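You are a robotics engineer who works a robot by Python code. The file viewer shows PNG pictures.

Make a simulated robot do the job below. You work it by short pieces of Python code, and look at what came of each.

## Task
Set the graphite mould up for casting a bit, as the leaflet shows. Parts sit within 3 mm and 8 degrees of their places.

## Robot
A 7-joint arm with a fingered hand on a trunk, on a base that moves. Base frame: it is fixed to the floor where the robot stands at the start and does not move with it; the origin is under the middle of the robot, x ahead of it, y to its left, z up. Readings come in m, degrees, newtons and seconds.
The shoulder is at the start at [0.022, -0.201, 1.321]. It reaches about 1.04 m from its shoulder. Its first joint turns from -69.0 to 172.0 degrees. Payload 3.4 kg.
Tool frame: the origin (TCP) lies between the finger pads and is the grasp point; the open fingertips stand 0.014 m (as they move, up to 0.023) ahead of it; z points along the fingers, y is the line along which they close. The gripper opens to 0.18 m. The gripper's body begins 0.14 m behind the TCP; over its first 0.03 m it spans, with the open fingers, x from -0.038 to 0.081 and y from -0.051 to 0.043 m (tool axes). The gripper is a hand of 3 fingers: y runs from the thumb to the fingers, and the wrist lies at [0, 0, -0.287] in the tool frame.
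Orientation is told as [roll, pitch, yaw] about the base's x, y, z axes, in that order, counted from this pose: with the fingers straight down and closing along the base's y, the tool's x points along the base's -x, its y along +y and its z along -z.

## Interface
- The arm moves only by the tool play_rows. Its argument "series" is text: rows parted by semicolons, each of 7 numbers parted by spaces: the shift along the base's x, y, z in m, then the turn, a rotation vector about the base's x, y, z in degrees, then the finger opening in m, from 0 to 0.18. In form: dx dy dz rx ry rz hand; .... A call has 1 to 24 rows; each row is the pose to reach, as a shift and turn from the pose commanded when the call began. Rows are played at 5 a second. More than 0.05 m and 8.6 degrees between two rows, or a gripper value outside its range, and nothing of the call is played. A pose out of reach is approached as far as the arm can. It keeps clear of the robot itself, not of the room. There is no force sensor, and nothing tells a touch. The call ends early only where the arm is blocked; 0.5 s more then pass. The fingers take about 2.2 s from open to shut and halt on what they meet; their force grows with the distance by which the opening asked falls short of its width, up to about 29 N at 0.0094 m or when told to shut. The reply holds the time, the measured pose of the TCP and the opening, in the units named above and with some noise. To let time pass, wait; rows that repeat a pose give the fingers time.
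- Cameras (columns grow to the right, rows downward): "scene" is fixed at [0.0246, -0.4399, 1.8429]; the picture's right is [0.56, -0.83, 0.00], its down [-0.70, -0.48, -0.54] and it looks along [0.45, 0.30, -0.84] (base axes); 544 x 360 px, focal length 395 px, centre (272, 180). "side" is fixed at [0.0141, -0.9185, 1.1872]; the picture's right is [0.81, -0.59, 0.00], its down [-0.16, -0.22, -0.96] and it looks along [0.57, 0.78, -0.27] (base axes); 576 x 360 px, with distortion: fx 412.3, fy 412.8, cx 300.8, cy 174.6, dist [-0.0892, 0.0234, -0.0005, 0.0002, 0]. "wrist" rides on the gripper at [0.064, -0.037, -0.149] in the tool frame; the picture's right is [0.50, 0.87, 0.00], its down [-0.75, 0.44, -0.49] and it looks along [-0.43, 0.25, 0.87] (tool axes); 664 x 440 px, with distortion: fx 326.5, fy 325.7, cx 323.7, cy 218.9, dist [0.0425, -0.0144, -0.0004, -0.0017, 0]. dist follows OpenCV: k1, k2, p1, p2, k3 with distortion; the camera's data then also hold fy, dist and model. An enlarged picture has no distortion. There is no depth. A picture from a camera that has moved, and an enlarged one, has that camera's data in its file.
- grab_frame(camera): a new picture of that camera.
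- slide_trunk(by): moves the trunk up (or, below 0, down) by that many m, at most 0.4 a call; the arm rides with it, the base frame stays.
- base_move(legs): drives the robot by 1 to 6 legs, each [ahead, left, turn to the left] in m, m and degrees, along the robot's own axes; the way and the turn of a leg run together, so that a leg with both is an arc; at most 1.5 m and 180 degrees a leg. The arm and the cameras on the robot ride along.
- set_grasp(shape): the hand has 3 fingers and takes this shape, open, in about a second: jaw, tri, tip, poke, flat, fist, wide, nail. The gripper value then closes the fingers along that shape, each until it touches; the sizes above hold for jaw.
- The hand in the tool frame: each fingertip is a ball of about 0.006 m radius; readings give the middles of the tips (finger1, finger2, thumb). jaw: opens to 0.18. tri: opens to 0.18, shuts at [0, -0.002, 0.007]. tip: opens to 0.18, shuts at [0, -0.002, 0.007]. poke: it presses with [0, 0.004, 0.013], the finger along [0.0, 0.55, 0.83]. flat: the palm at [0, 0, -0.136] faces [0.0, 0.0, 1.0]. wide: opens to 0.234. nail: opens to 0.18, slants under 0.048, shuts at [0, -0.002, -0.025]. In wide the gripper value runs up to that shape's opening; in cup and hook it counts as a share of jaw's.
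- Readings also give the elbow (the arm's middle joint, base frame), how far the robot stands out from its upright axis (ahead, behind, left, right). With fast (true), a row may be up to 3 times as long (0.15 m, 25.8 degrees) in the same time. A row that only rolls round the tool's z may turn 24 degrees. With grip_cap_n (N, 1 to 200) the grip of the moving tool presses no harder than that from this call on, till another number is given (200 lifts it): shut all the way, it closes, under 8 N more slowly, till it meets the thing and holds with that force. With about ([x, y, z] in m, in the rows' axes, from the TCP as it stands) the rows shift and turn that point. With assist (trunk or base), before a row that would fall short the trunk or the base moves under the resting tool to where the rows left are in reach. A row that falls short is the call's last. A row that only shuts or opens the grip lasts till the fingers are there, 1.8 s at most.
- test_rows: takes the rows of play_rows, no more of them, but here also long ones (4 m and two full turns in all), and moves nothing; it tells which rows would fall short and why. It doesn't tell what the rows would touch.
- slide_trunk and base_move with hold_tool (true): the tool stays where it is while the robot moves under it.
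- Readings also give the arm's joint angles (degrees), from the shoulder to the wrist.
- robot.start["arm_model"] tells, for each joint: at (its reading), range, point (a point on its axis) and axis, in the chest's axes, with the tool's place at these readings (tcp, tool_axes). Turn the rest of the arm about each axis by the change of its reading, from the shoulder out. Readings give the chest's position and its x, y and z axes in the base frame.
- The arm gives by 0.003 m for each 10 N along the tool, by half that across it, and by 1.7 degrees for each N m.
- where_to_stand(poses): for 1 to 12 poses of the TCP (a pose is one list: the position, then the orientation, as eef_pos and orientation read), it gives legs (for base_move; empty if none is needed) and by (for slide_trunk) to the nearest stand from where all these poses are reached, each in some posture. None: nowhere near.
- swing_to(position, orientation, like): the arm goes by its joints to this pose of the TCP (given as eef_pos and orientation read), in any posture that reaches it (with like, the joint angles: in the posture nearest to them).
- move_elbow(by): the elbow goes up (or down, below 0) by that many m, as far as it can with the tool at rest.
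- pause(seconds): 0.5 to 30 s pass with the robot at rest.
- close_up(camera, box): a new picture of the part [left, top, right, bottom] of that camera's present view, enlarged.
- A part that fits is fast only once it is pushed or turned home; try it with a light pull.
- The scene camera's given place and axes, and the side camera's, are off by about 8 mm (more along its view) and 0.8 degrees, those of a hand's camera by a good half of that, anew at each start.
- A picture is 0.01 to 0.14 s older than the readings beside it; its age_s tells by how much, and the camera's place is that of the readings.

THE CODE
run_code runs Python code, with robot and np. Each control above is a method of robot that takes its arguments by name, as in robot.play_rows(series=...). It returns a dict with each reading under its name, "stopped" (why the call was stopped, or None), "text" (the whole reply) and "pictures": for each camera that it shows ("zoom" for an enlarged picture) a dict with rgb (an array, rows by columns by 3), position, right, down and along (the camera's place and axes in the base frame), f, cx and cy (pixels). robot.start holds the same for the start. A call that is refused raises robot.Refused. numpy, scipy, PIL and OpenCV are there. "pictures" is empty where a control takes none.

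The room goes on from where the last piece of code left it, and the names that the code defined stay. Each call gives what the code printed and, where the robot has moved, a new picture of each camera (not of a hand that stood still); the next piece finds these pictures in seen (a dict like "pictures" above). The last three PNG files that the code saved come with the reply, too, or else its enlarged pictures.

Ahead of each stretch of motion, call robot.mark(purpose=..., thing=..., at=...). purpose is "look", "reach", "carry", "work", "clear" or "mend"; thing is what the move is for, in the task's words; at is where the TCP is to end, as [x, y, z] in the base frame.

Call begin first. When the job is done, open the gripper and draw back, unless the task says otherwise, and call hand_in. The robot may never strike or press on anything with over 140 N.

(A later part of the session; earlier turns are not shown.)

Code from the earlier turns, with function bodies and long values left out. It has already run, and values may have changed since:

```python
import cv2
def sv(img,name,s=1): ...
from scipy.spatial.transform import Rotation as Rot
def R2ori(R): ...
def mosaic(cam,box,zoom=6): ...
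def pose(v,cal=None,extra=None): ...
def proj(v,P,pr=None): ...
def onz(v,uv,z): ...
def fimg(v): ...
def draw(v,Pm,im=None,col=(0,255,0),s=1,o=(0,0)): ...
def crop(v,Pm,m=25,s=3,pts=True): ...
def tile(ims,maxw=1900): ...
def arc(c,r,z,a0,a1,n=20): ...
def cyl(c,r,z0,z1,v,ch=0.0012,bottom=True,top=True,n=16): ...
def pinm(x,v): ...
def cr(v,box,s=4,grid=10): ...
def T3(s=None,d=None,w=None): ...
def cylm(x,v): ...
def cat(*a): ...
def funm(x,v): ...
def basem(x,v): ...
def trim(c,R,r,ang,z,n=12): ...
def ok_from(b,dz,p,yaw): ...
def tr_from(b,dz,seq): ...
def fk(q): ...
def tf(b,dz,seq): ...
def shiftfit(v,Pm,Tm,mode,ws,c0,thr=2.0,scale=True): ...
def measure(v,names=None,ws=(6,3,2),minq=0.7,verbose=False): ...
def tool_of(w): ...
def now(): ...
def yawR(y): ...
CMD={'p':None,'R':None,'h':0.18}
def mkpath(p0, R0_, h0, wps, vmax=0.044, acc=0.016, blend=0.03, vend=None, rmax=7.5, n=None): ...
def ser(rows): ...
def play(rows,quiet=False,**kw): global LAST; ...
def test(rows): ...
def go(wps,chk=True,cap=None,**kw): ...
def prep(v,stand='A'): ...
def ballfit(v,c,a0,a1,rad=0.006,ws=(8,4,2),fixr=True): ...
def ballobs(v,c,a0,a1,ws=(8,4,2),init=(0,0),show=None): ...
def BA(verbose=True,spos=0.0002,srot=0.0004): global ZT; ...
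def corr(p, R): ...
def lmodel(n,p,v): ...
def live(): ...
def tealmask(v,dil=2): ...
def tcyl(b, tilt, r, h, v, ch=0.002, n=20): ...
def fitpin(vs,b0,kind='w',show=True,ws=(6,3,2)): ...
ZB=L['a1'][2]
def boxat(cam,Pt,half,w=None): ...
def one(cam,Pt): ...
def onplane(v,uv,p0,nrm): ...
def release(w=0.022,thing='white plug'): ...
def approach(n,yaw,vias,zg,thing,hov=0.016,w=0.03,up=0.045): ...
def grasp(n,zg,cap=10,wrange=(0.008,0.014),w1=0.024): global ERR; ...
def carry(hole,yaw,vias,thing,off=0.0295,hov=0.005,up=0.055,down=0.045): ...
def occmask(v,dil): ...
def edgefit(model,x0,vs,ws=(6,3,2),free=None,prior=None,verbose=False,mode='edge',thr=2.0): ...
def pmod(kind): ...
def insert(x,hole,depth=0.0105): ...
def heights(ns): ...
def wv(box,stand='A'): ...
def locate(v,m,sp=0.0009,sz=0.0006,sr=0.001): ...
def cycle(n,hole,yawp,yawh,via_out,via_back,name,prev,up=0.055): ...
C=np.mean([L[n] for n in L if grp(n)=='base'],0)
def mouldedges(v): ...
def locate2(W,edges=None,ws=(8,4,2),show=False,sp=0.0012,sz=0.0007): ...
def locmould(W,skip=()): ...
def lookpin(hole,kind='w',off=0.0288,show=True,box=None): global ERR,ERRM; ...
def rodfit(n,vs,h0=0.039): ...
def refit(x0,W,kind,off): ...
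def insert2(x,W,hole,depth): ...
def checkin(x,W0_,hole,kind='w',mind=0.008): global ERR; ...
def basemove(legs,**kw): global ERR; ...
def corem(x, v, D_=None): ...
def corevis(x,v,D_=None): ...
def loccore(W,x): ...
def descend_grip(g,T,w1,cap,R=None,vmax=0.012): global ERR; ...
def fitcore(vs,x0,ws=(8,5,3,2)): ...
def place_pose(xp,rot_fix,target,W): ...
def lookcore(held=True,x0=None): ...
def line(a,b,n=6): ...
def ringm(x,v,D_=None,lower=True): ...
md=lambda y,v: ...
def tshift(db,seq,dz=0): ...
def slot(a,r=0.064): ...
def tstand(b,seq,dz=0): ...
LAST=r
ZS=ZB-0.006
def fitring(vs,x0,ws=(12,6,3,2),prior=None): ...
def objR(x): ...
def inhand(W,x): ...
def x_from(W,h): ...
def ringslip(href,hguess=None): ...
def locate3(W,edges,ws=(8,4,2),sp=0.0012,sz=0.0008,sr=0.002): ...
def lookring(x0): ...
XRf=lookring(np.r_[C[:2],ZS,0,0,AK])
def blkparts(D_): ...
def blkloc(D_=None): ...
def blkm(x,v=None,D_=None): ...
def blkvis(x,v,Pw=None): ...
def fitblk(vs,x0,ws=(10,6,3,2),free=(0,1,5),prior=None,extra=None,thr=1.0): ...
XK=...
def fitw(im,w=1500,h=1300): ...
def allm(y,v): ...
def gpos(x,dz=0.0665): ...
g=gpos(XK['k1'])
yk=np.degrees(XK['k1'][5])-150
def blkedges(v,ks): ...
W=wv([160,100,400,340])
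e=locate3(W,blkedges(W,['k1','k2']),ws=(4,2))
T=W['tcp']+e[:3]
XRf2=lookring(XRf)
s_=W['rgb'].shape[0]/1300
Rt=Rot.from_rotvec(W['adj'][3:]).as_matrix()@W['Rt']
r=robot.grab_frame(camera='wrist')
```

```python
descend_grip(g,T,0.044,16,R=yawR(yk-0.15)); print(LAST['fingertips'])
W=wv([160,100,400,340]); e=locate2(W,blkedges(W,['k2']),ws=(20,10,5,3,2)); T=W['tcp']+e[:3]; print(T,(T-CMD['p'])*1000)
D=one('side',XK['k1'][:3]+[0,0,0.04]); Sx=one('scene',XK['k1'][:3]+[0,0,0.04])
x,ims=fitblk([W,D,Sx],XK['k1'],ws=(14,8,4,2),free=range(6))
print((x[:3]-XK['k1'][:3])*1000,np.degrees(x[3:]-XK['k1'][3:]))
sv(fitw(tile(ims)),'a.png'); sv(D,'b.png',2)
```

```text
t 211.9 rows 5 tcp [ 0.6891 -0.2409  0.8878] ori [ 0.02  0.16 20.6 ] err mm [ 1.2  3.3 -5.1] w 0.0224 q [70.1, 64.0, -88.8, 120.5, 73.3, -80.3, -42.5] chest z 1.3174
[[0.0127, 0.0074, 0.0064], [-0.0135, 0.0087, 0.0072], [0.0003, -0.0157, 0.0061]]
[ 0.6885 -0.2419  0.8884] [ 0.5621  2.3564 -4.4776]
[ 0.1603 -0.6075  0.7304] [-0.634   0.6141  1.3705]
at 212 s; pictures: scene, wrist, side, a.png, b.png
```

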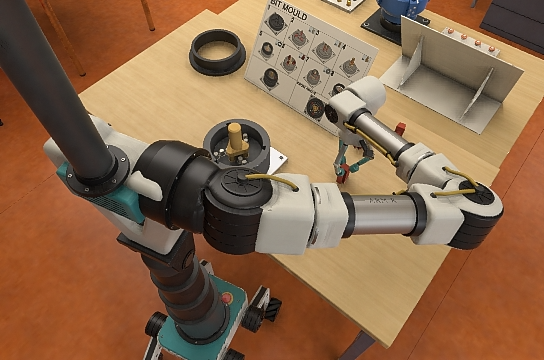

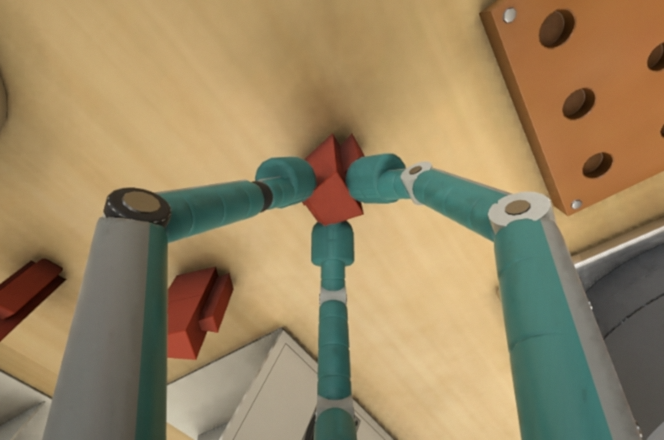

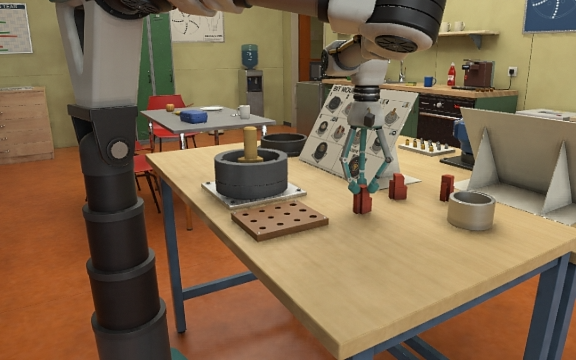

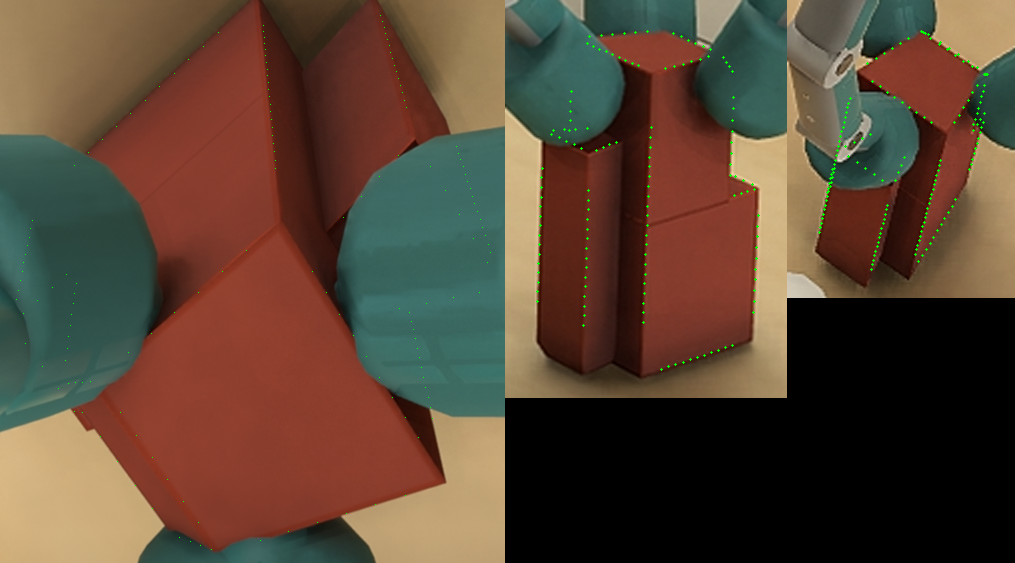

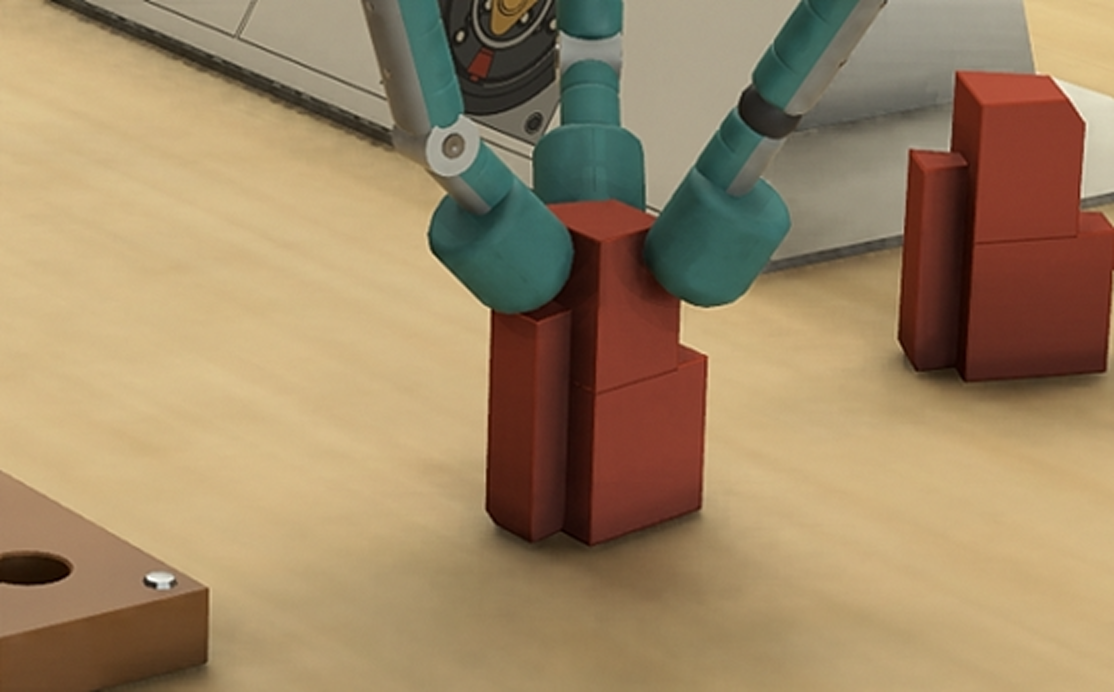

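```python
RK=0.0756; ZRT=ZS+0.0555+0.0002
CR=np.array([XRf2[0],XRf2[1],0]); AKS=[np.degrees(XRf2[5])+120*i for i in range(3)]
def ktarget(a,z): return CR+RK*np.array([np.cos(np.radians(a)),np.sin(np.radians(a)),0])+[0,0,z]
def kfix(x,a): return Rot.from_euler('z',a,degrees=True).as_matrix()@objR(x).T
HK=inhand(W,x); print(HK[0]*1000)
ERR=T-CMD['p']
Q=Rot.from_euler('z',AKS[1]-np.degrees(x[5]),degrees=True).as_matrix()
ph,Rh=place_pose(x[:3],Q,ktarget(AKS[1],ZRT+0.009),W); print(ph,R2ori(Rh))
robot.mark(purpose='carry',thing='first red block',at=list(map(float,ph+ERR-[0,0,0.058])))
p=CMD['p'].copy()
go([(p+[0,0,0.05],CMD['R']),((0.655,-0.185,1.02),None),((0.545,-0.04,1.032),None),((ph[0],ph[1],1.03),Rh),(ph,Rh)],vmax=0.034,acc=0.009,blend=0.028); print(LAST['fingertips'])
W=wv([170,40,520,400]); sv(fitw(W['rgb']),'a.png')
D=mosaic('side',[200,110,305,190]); sv(D,'b.png',2)
```

```text
[10.6309  4.6772 66.0769]
[0.488  0.0586 1.0025] [ 0.      0.     23.5305]
t 216.3 rows 19 tcp [0.4894 0.063  0.9973] ori [ 0.07  0.21 23.58] err mm [ 1.4  4.4 -5.2] w 0.0223 q [79.9, 23.1, -87.6, 137.2, 82.3, -96.1, 10.1] chest z 1.3205
[[0.0117, 0.0068, 0.0066], [-0.0148, 0.0072, 0.0072], [0.0003, -0.0157, 0.0061]]
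at 216 s; pictures: scene, wrist, side, a.png, b.png
```

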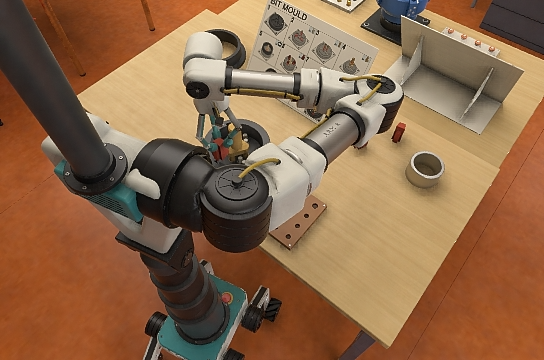

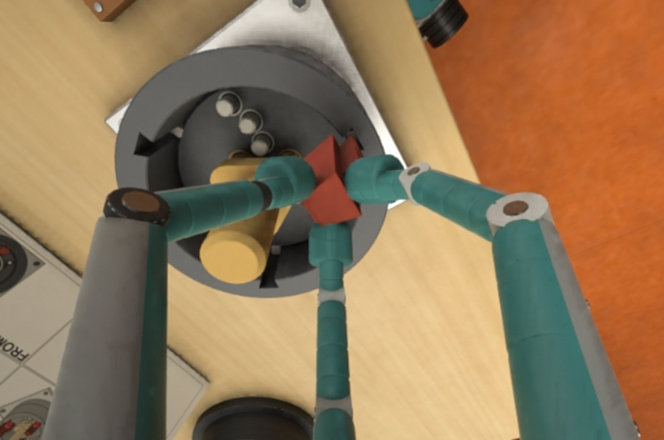

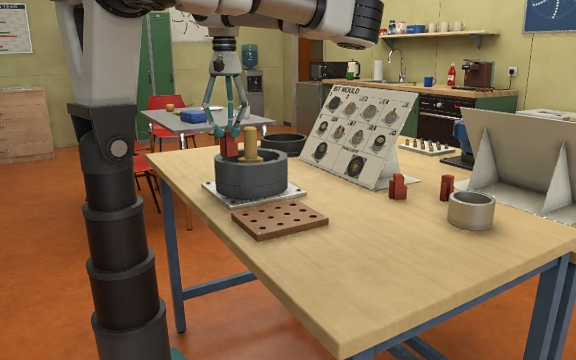

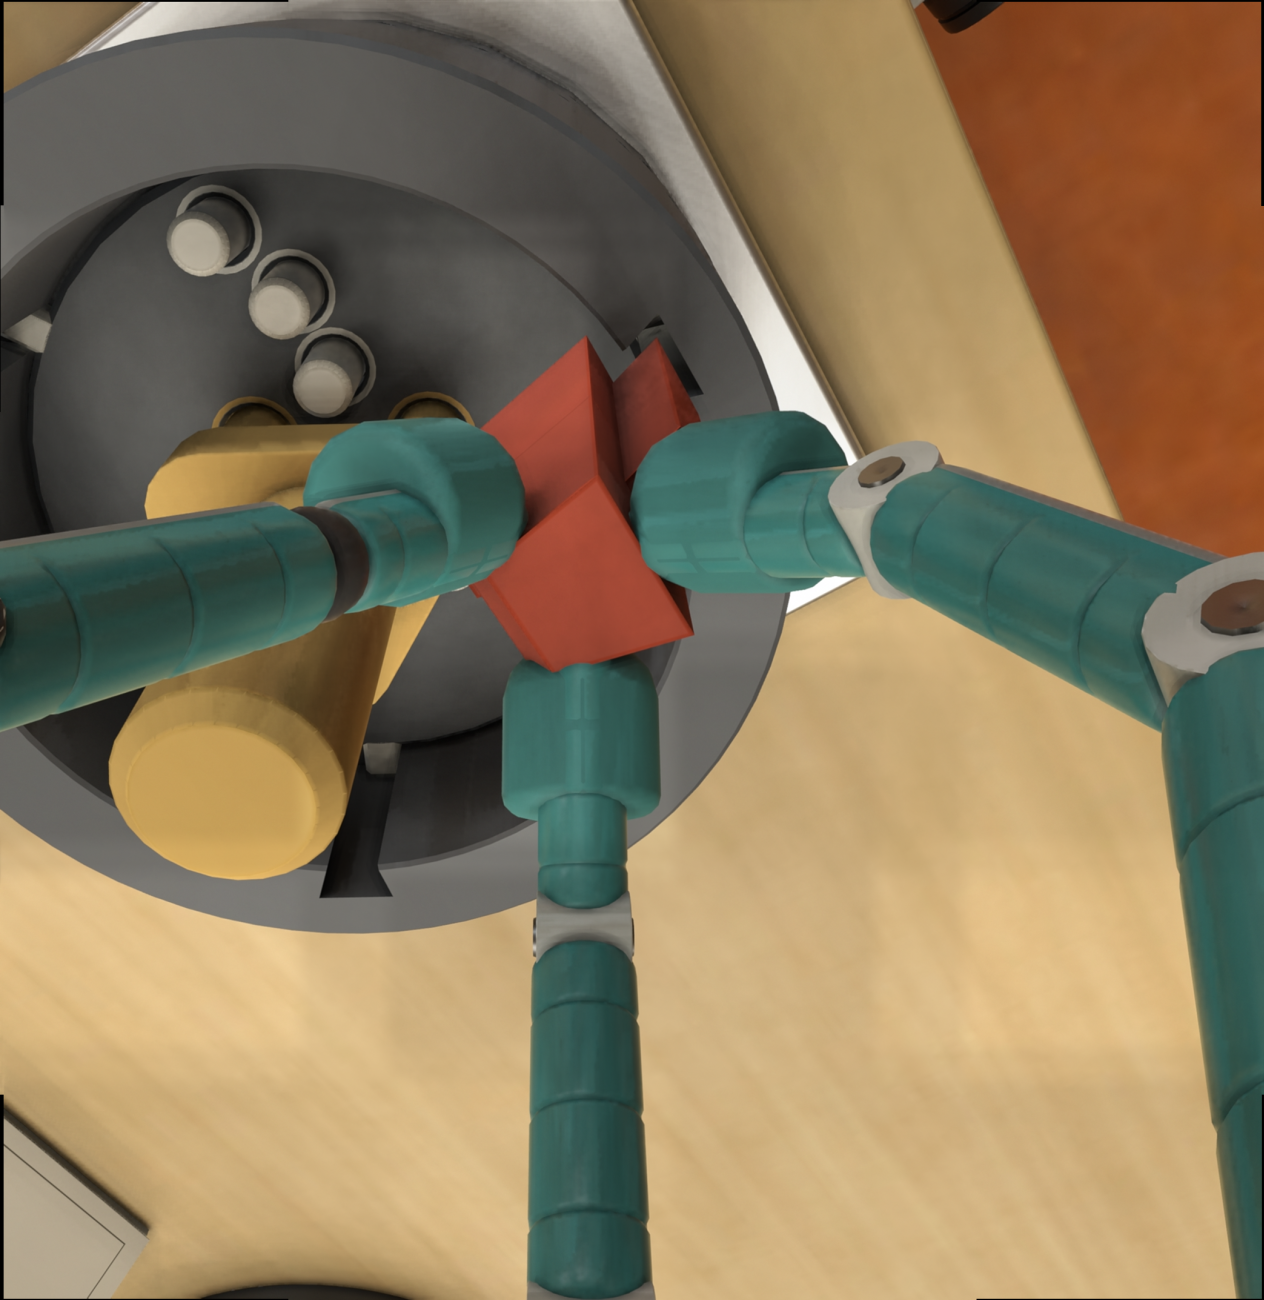

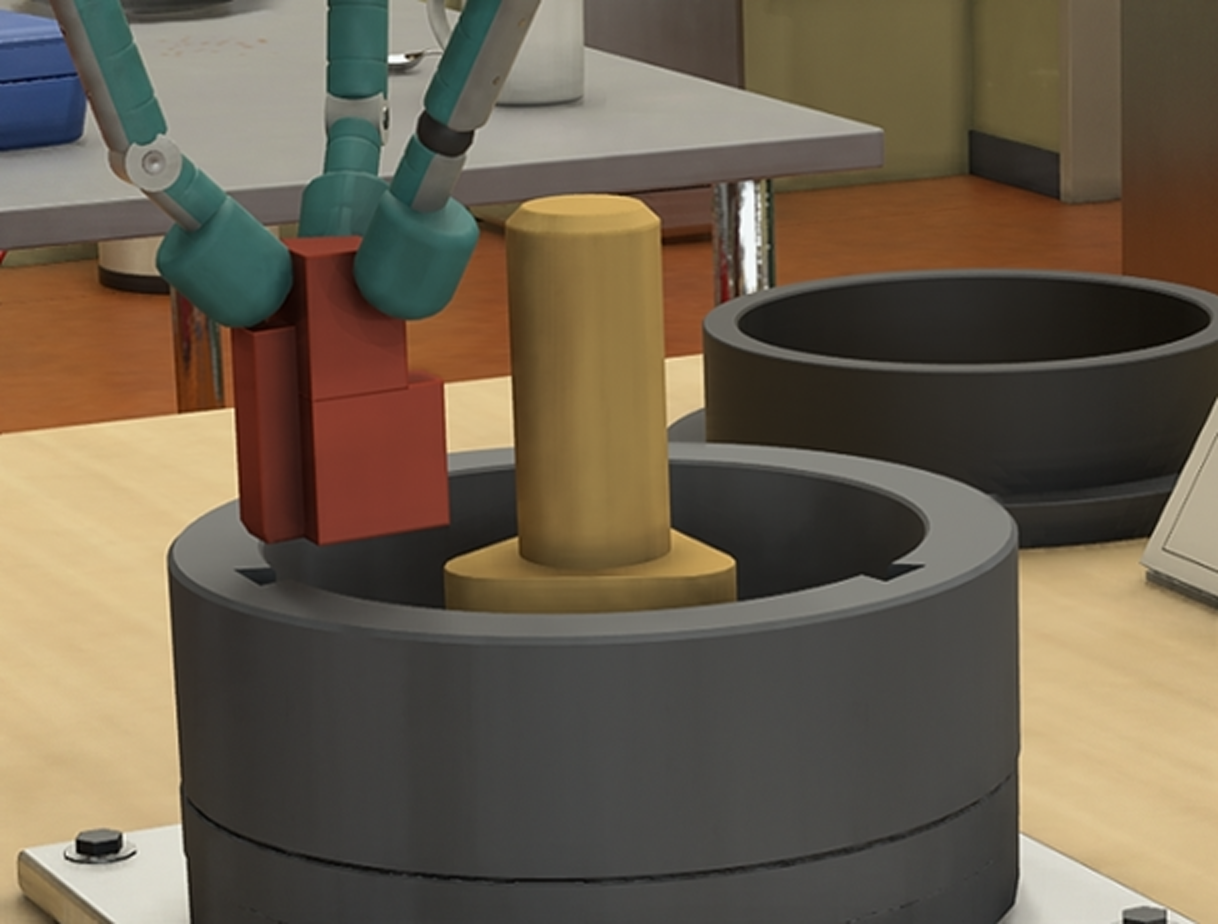

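```python
def colmask(v,dil=4,red=True,yel=True,teal=True):
    im=fimg(v); r_,g_,b_=im[...,0],im[...,1],im[...,2]; t=np.zeros(r_.shape,bool)
    if teal: t|=(g_>r_*1.25+2)&(b_>r_*1.15+2)
    if red: t|=(r_>g_*1.7+3)
    t=cv2.dilate(t.astype(np.uint8),np.ones((2*dil+1,2*dil+1),np.uint8)); return t
def ringedges(v,x=None):
    x=XRf2 if x is None else x
    Pm,Tm=ringm(x,v); uv=proj(v,Pm); t=colmask(v,10); H_,W_=t.shape
    ok=(uv[:,0]>5)&(uv[:,0]<W_-5)&(uv[:,1]>5)&(uv[:,1]<H_-5); i=uv.round().astype(int)
    ok&=t[i[:,1].clip(0,H_-1),i[:,0].clip(0,W_-1)]==0
    # hidden by the core's stem
    cp=pose(v)[0]
    for s in np.linspace(0,1,120):
        q=Pm+s*(cp-Pm); ok&=~((np.linalg.norm(q[:,:2]-C[:2],axis=1)<0.0215)&(q[:,2]<1.003))
    return Pm[ok],Tm[ok]
def kerr(x,a):
    d=x[:3]-ktarget(a,0); u=np.array([np.cos(np.radians(a)),np.sin(np.radians(a)),0]); e=np.array([-u[1],u[0],0]); zz=objR(x)[:,2]
    print('radial %.2f lateral %.2f above floor %.2f | lean out %.2f lean lat %.2f yaw %.2f'%(d@u*1e3,d@e*1e3,(x[2]-ZB)*1e3,np.degrees(zz@u),np.degrees(zz@e),(np.degrees(x[5])-a+180)%360-180))
e=locate2(W,ringedges(W),ws=(20,10,5,3,2)); print((W['tcp']+e[:3]-CMD['p'])*1000)
E_=ringedges(W); e=locate3(W,E_,ws=(4,2)); T=W['tcp']+e[:3]; print((T-CMD['p'])*1000,np.degrees(e[3:]))
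x0=x_from(W,HK); kerr(x0,AKS[1])
Sx=one('scene',x0[:3]+[0,0,0.03])
xa,ims=fitblk([W],x0,ws=(14,8,4,2),free=range(6)); kerr(xa,AKS[1])
x,ims=fitblk([W,D,Sx],xa,ws=(8,4,2),free=range(6)); kerr(x,AKS[1])
sv(fitw(tile(ims)),'a.png'); sv(fitw(draw(W,E_[0],s=1)),'b.png')
```

```text
[ 1.0111  1.7376 -4.8874]
[ 1.017   1.914  -4.7244] [-0.1431  0.0124 -0.0184]
radial -0.41 lateral 0.56 above floor 58.47 | lean out -0.59 lean lat -0.83 yaw 0.11
radial -0.88 lateral 1.05 above floor 59.92 | lean out -0.61 lean lat -0.82 yaw -0.74
radial -1.25 lateral 0.60 above floor 58.59 | lean out -0.65 lean lat -0.88 yaw -1.38
at 216 s; pictures: a.png, b.png
```

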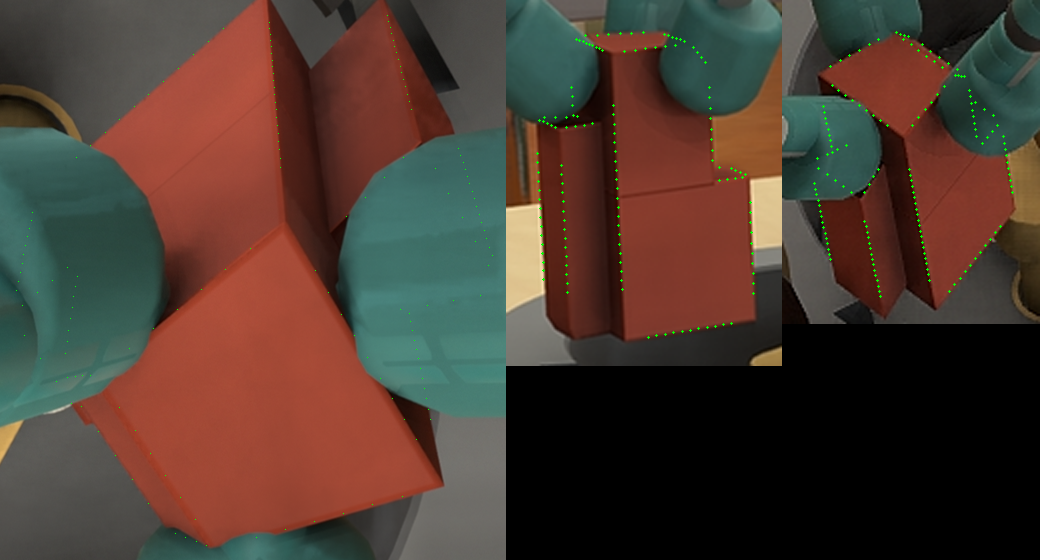

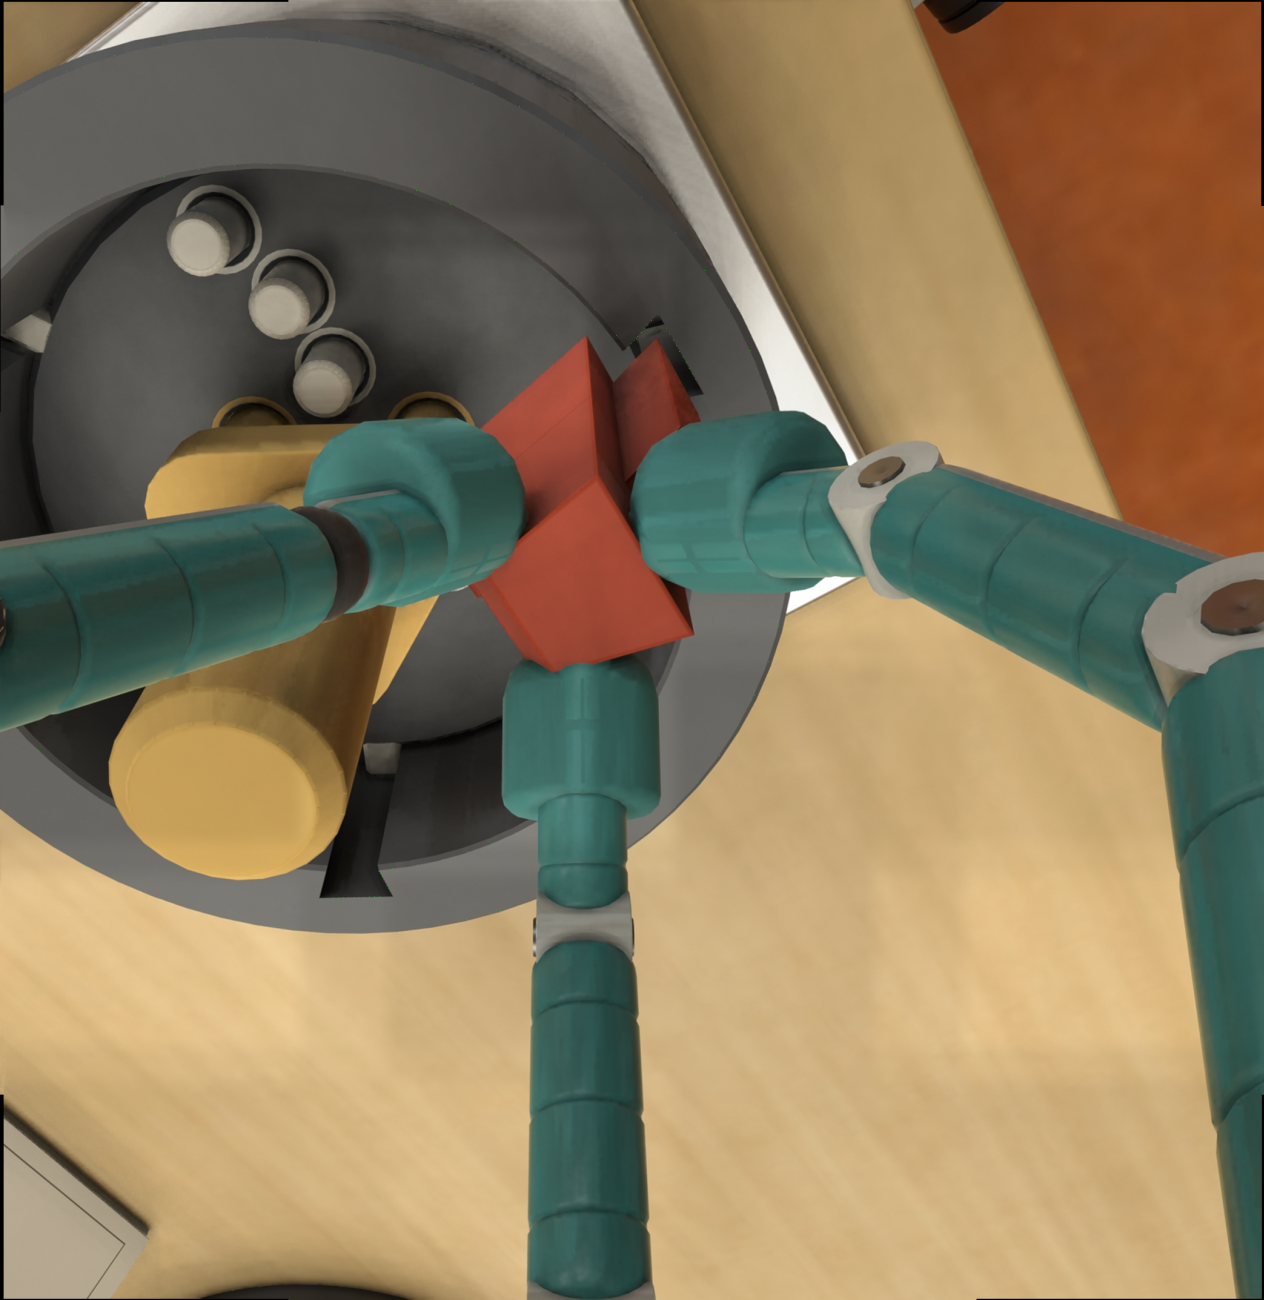

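```python
def lookblk(a,HK_,show=True,box=[170,40,520,400],views=('side','scene')):
    W=wv(box); locate2(W,ringedges(W),ws=(20,10,5,3,2)); E_=ringedges(W); e=locate3(W,E_,ws=(4,2)); T=W['tcp']+e[:3]
    x0=x_from(W,HK_); print('ERR',((T-CMD['p'])*1000).round(2),np.degrees(e[3:]).round(2)); kerr(x0,a)
    vs=[W]+[one(c,x0[:3]+[0,0,0.035]) for c in views]
    def ex(x,v):
        Pm=blkm(x)[0]; cp=pose(v)[0]; ok=np.ones(len(Pm),bool); d=cp-Pm; d/=np.linalg.norm(d,axis=1)[:,None]
        for s in np.linspace(0.0,0.25,250):
            q=Pm+s*d; r_=np.linalg.norm(q[:,:2]-CR[:2],axis=1)
            ok&=~((r_<0.0205)&(q[:,2]<1.002)); ok&=~((r_>0.0768)&(r_<0.101)&(q[:,2]<ZRT+0.001)); ok&=~((r_<0.036)&(q[:,2]<0.92))
        return ok
    pr=lambda y: (y-x0)/np.r_[[0.002]*3,[0.03]*3]
    x,ims=fitblk(vs,x0,ws=(12,6,3,2),free=range(6),prior=pr,extra=ex); kerr(x,a)
    if show: sv(fitw(tile(ims+[v['rgb'] for v in vs[1:]])),'a.png')
    return W,x,T
def kdown(W,x,a,z1,zmid=None,vmax=0.008):
    Q=kfix(x,a); p1,R1=place_pose(x[:3],Q,ktarget(a,z1),W); wps=[(p1,R1)]
    if zmid is not None: wps=[(p1+[0,0,zmid-z1],R1)]+wps
    return go(wps,vmax=vmax,acc=0.004,blend=0.002)
HK=inhand(W,x); ERR=T-CMD['p']
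kdown(W,x,AKS[1],ZRT-0.006,ZRT+0.004,vmax=0.004)
W,x,T=lookblk(AKS[1],HK)
```

```text
t 218.0 rows 5 tcp [0.4867 0.0605 0.9844] ori [ 0.37 -1.04 24.74] err mm [ 0.7  1.9 -3.3] w 0.0223 q [78.5, 23.5, -89.7, 138.4, 78.3, -95.3, 9.5] chest z 1.3205
ERR [ 0.31  1.86 -3.62] [-0.12  0.01  0.05]
radial 0.35 lateral 0.09 above floor 44.75 | lean out 0.31 lean lat 0.00 yaw -0.15
radial 0.28 lateral -0.01 above floor 44.63 | lean out 0.11 lean lat -0.02 yaw -0.78
at 218 s; pictures: scene, wrist, side, a.png
```

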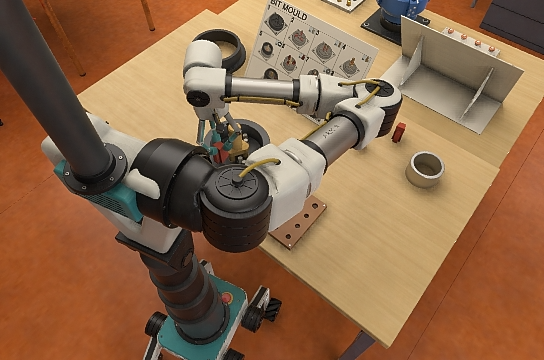

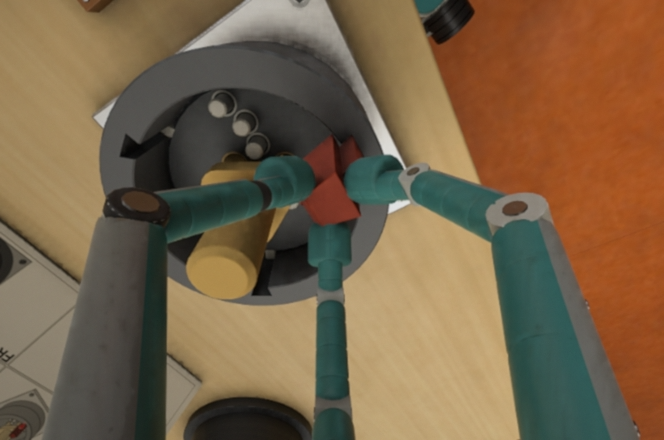

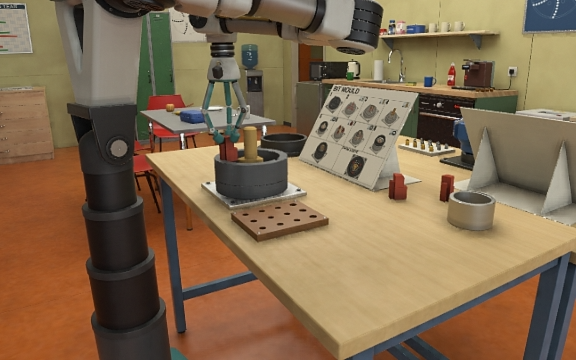

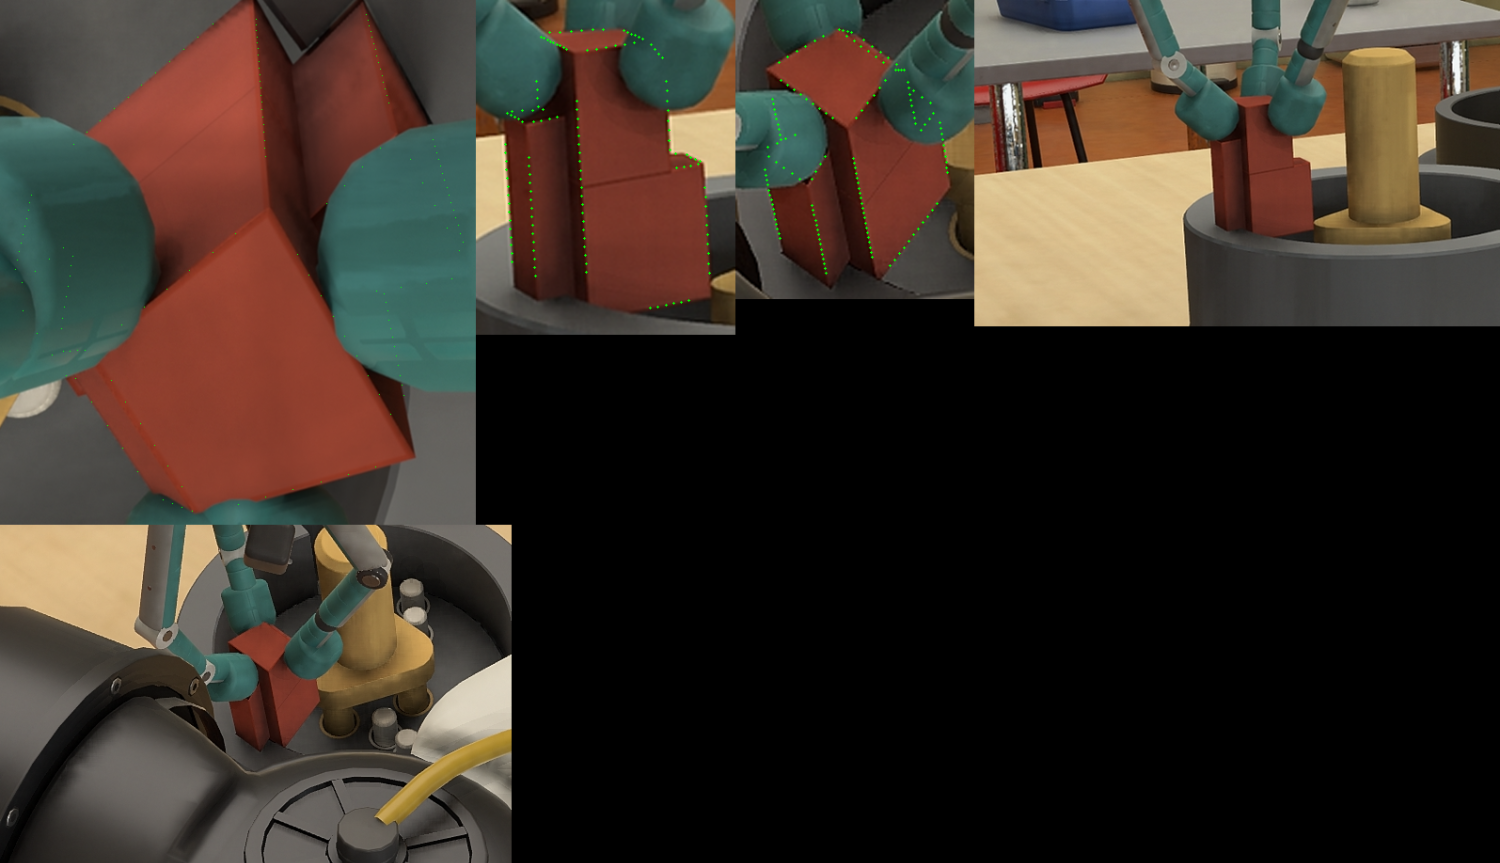

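```python
ERR=T-CMD['p']; xx=x.copy(); xx[5]=np.radians(AKS[1]-0.4)
kdown(W,xx,AKS[1],ZB+0.0003,vmax=0.008); print(LAST['fingertips'])
W,x,T=lookblk(AKS[1],HK)
```

```text
t 220.1 rows 8 tcp [0.4877 0.0617 0.9391] ori [ 0.45 -0.91 25.35] err mm [ 1.3  3.1 -4.3] w 0.0225 q [74.5, 24.0, -94.5, 136.3, 71.1, -92.9, 7.2] chest z 1.3206
[[0.0117, 0.0068, 0.0066], [-0.0141, 0.0075, 0.0071], [0.0003, -0.0157, 0.0061]]
ERR [ 0.92  1.68 -4.07] [-0.08 -0.01  0.05]
radial -0.52 lateral 0.24 above floor -0.02 | lean out 0.16 lean lat 0.05 yaw 0.46
radial -0.39 lateral 0.07 above floor 0.24 | lean out -0.18 lean lat 0.11 yaw -0.23
at 220 s; pictures: scene, wrist, side, a.png
```

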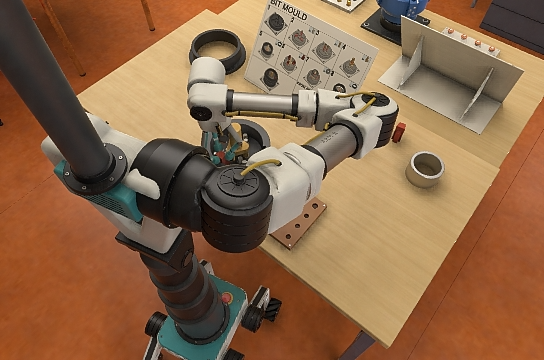

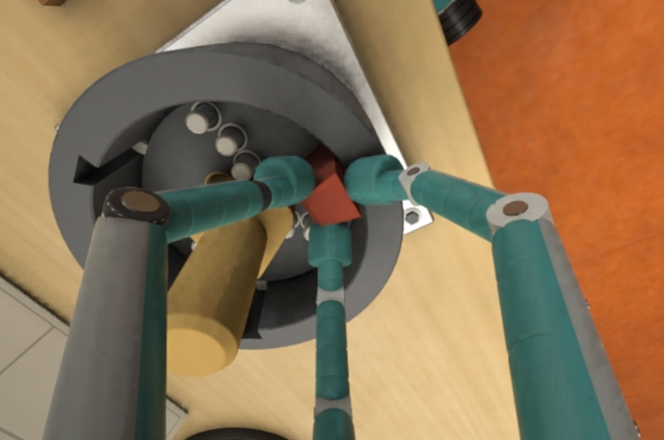

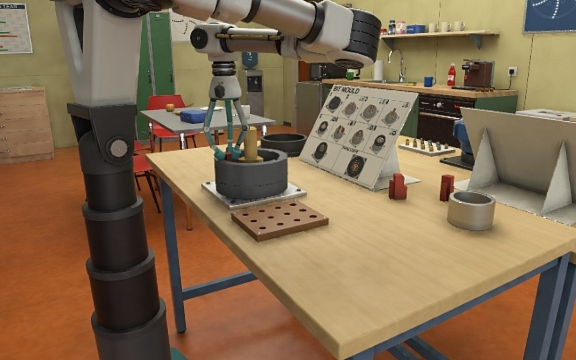

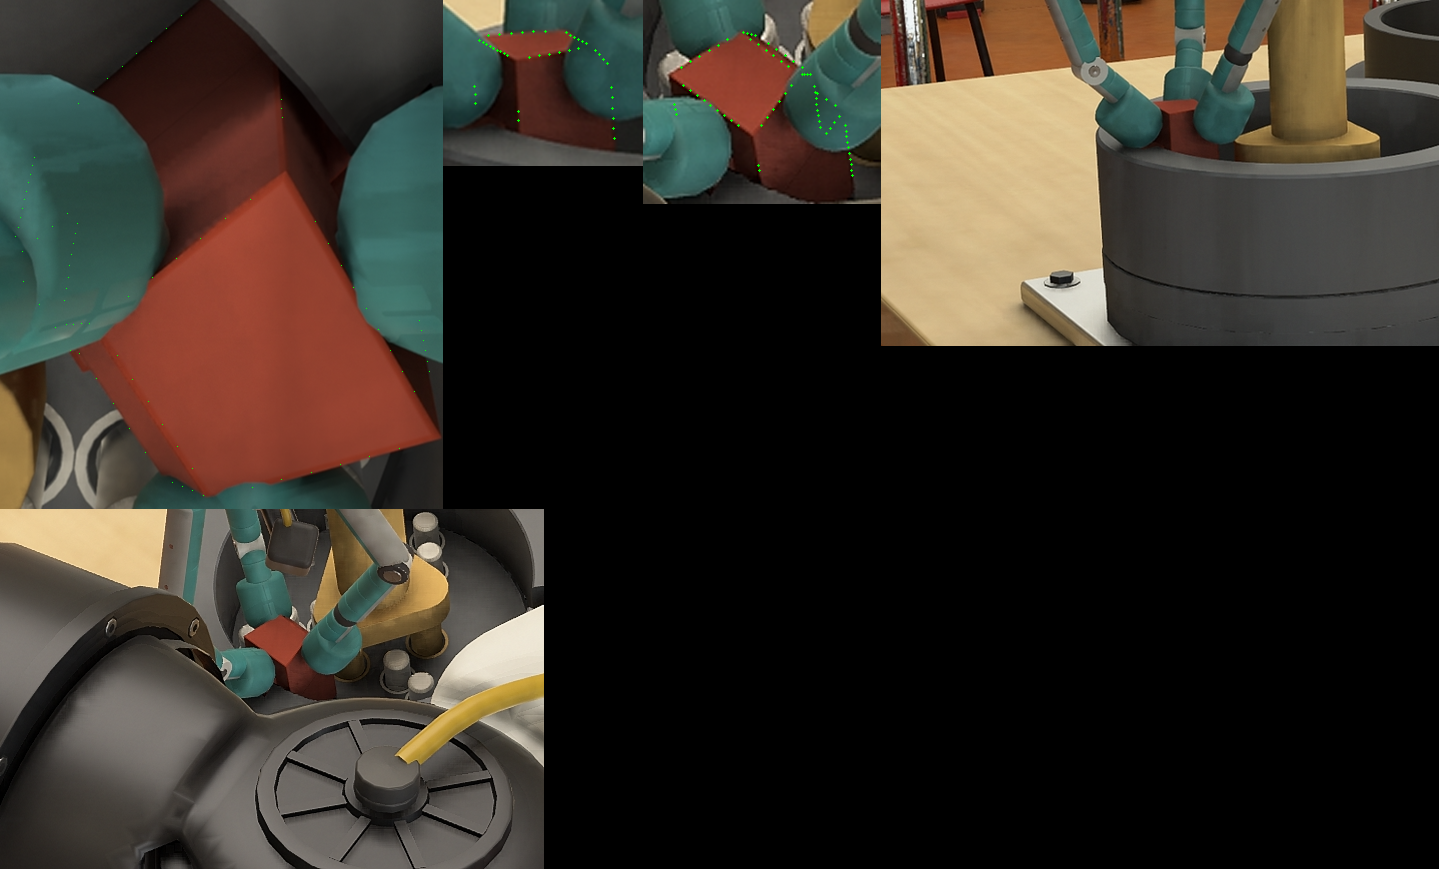

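```python
XK1=x.copy(); ERR=np.array([0.0005,0.002,-0.0045])
g=gpos(XK['k2']); yk=np.degrees(XK['k2'][5])-150-0.15; print(g,yk)
p=CMD['p'].copy()
wps=[(p+[0,0,0.04],CMD['R'],0.044),(p+[0,0,0.10],None,0.044),((0.56,-0.04,1.04),None,0.05),(g+[0,0,0.10]-ERR,yawR(yk),0.054),(g+[0,0,0.026]-ERR,yawR(yk),0.054)]
rows=mkpath(p,CMD['R'],0.044,wps,vmax=0.04,acc=0.012)
assert 'every row' in test(rows)
release(0.044,'first red block'); print(LAST['width']); assert LAST['width']>0.029
robot.mark(purpose='reach',thing='second red block',at=list(map(float,g)))
play(rows); print(LAST['fingertips'])
def lookpick(k,others,box=[230,100,430,260]):
    W=wv(box); ks=[k]+others; e=locate2(W,blkedges(W,ks),ws=(20,10,5,3,2)); T=W['tcp']+e[:3]; print(T,(T-CMD['p'])*1000)
    sv(fitw(draw(W,blkedges(W,ks)[0])),'a.png'); return W,T
W,T=lookpick('k2',[])
```

```text
[ 0.8333 -0.2263  0.8882] -5.943589697171143
0.0463
t 226.2 rows 22 tcp [ 0.8328 -0.2251  0.914 ] ori [ 0.09 -0.08 -5.73] err mm [ 0.   3.2 -4.6] w 0.0532 q [73.8, 48.1, -83.2, 90.8, 78.5, -84.6, -31.7] chest z 1.3218
[[0.0275, 0.0171, 0.0075], [-0.0286, 0.0174, 0.0077], [-0.0006, -0.033, 0.0085]]
[ 0.8328 -0.2259  0.9142] [ 0.0163  2.3904 -4.4775]
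at 226 s; pictures: scene, wrist, side, a.png
```

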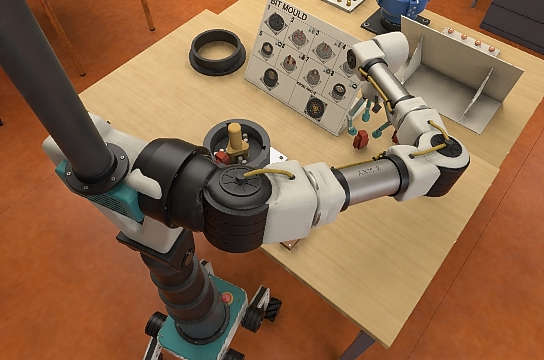

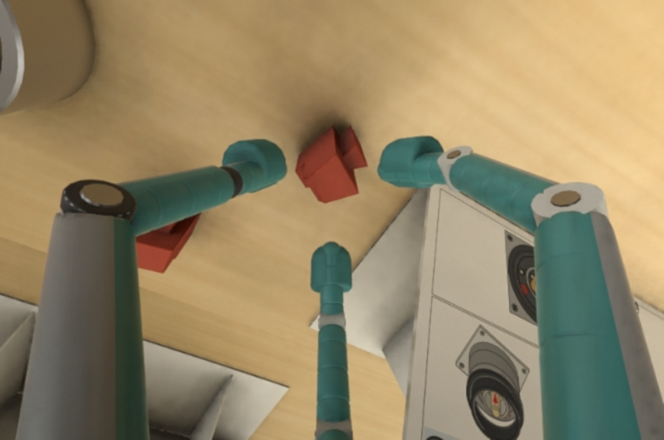

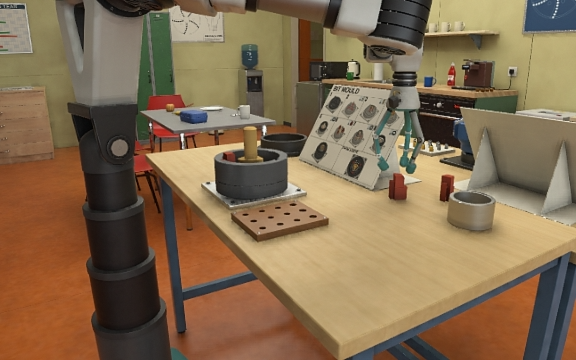

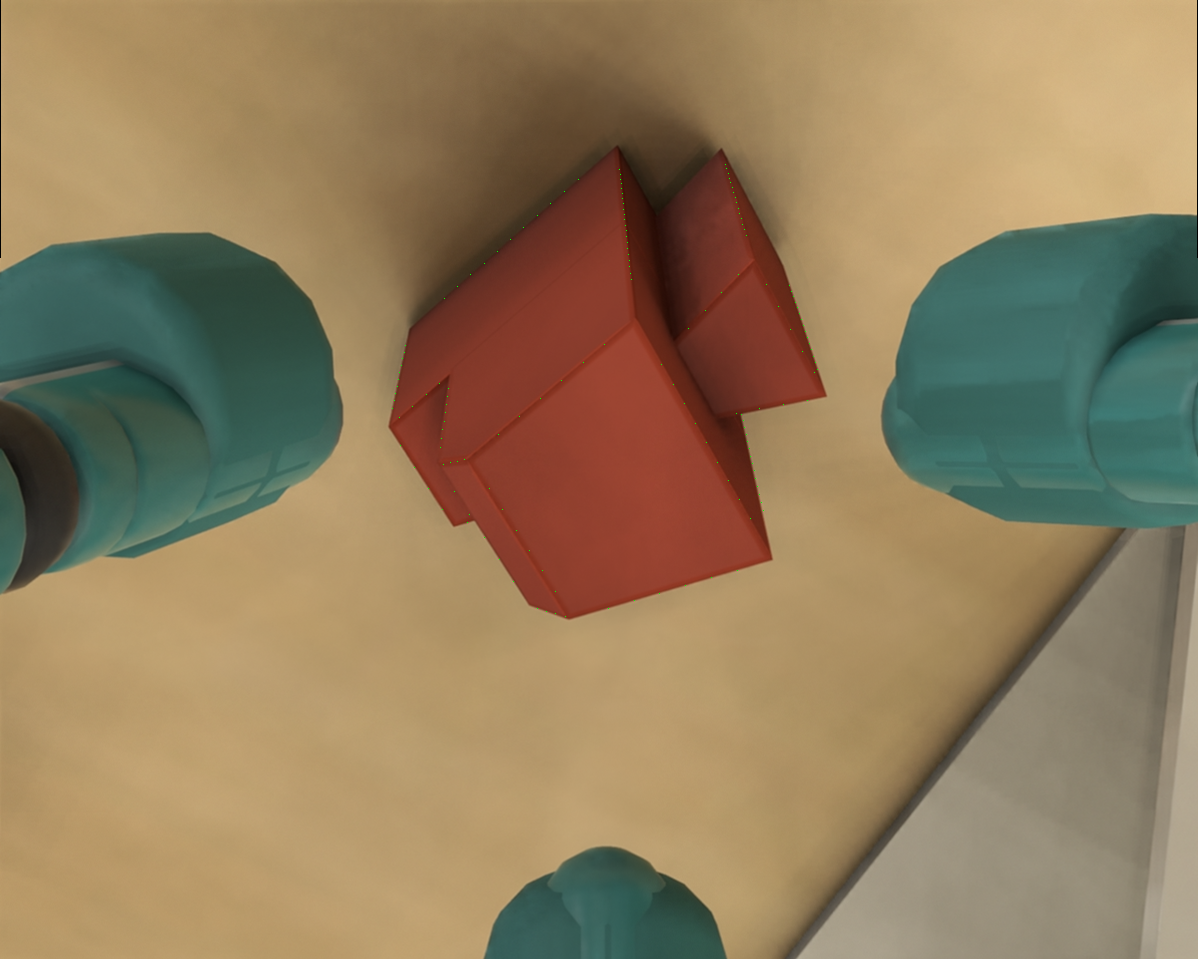

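```python
def gripblk(k,W,T):
    global ERR
    g=gpos(XK[k],0.0670); descend_grip(g,T,0.038,16); print(LAST['fingertips'])
    W=wv([230,100,430,260]); T=W['tcp']+W['adj'][:3]
    vs=[one(c,XK[k][:3]+[0,0,0.04]) for c in ('side','scene')]
    x0=XK[k]; pr=lambda y:(y-x0)/np.r_[0.002,0.002,0.0005,[0.04]*3]
    x,ims=fitblk([W]+vs,x0,ws=(14,8,4,2),free=range(6),prior=pr)
    print((x[:3]-x0[:3])*1000,np.degrees(x[3:]-x0[3:])); HK=inhand(W,x); print(HK[0]*1000)
    sv(fitw(tile(ims+[vs[0]['rgb']])),'a.png'); return W,x,T,HK
W,x,T,HK=gripblk('k2',W,T)
```

```text
t 228.8 rows 5 tcp [ 0.8351 -0.2271  0.8892] ori [ 0.06 -0.08 -5.72] err mm [ 1.8  1.5 -3.9] w 0.021 q [71.7, 47.3, -83.7, 88.9, 77.1, -82.3, -32.4] chest z 1.3217
[[0.0136, 0.007, 0.0064], [-0.0135, 0.0078, 0.0069], [0.0, -0.0164, 0.0061]]
[ 0.7886 -1.4934  0.1945] [-0.8313  0.3374  0.371 ]
[10.0253  4.6883 66.9675]
at 229 s; pictures: scene, wrist, side, a.png
```

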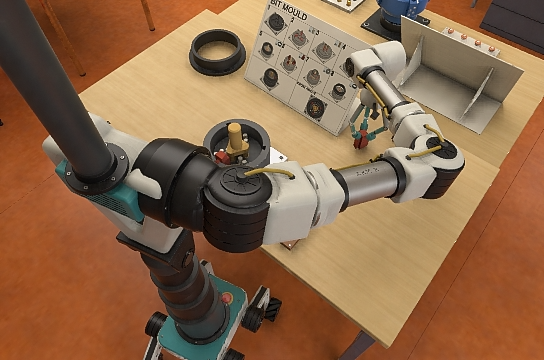

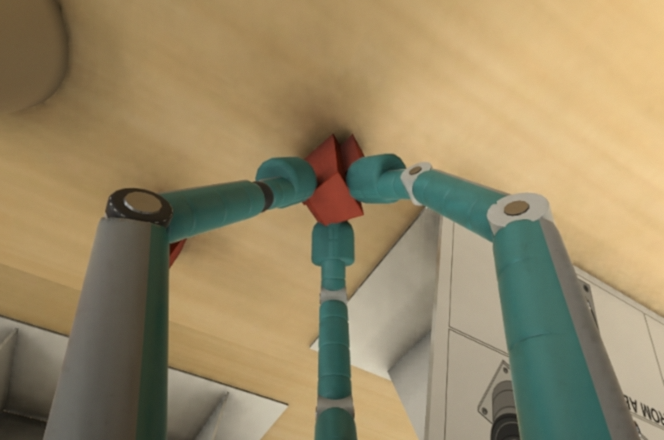

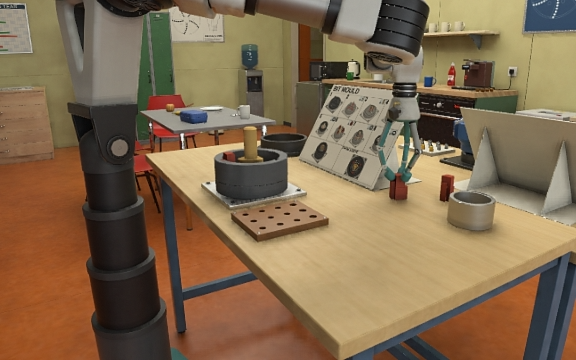

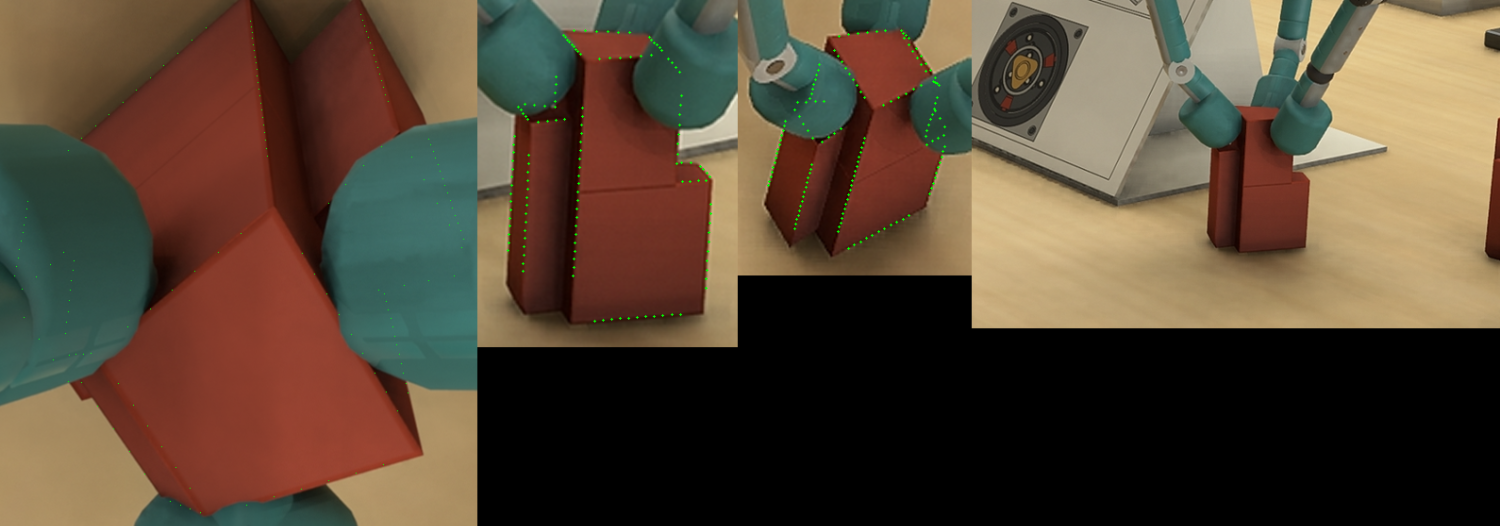

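```python
ERR=T-CMD['p']; a=AKS[0]
ph,Rh=place_pose(x[:3],kfix(x,a),ktarget(a,ZRT+0.008),W); print(ph,R2ori(Rh))
robot.mark(purpose='carry',thing='second red block',at=list(map(float,ph+ERR-[0,0,0.057])))
p=CMD['p'].copy()
go([(p+[0,0,0.05],CMD['R']),((0.775,-0.195,1.0),None),((0.665,0.02,1.032),None),((ph[0]+0.002,ph[1],1.03),Rh),(ph,Rh)],vmax=0.034,acc=0.009,blend=0.028); print(LAST['fingertips'])
W,x,T=lookblk(a,HK,views=('scene',))
sv(fitw(W['rgb']),'b.png')
```

```text
[0.5882 0.1052 1.0022] [  0.8617  -0.2495 -95.4719]
t 233.5 rows 21 tcp [0.589  0.1086 0.9992] ori [  0.73  -0.24 -95.34] err mm [ 0.8  3.4 -3.1] w 0.021 q [78.2, 18.6, -83.4, 118.5, 80.3, -98.4, 114.0] chest z 1.3194
[[0.0115, 0.0076, 0.0069], [-0.0135, 0.0078, 0.0069], [0.0001, -0.0156, 0.0061]]
ERR [ 0.06  1.84 -3.63] [0.03 0.09 0.06]
radial -0.58 lateral 0.60 above floor 58.37 | lean out 0.05 lean lat -0.31 yaw -0.02
radial -0.29 lateral 0.26 above floor 58.79 | lean out -0.75 lean lat 0.12 yaw -1.10
at 233 s; pictures: scene, wrist, side, a.png, b.png
```

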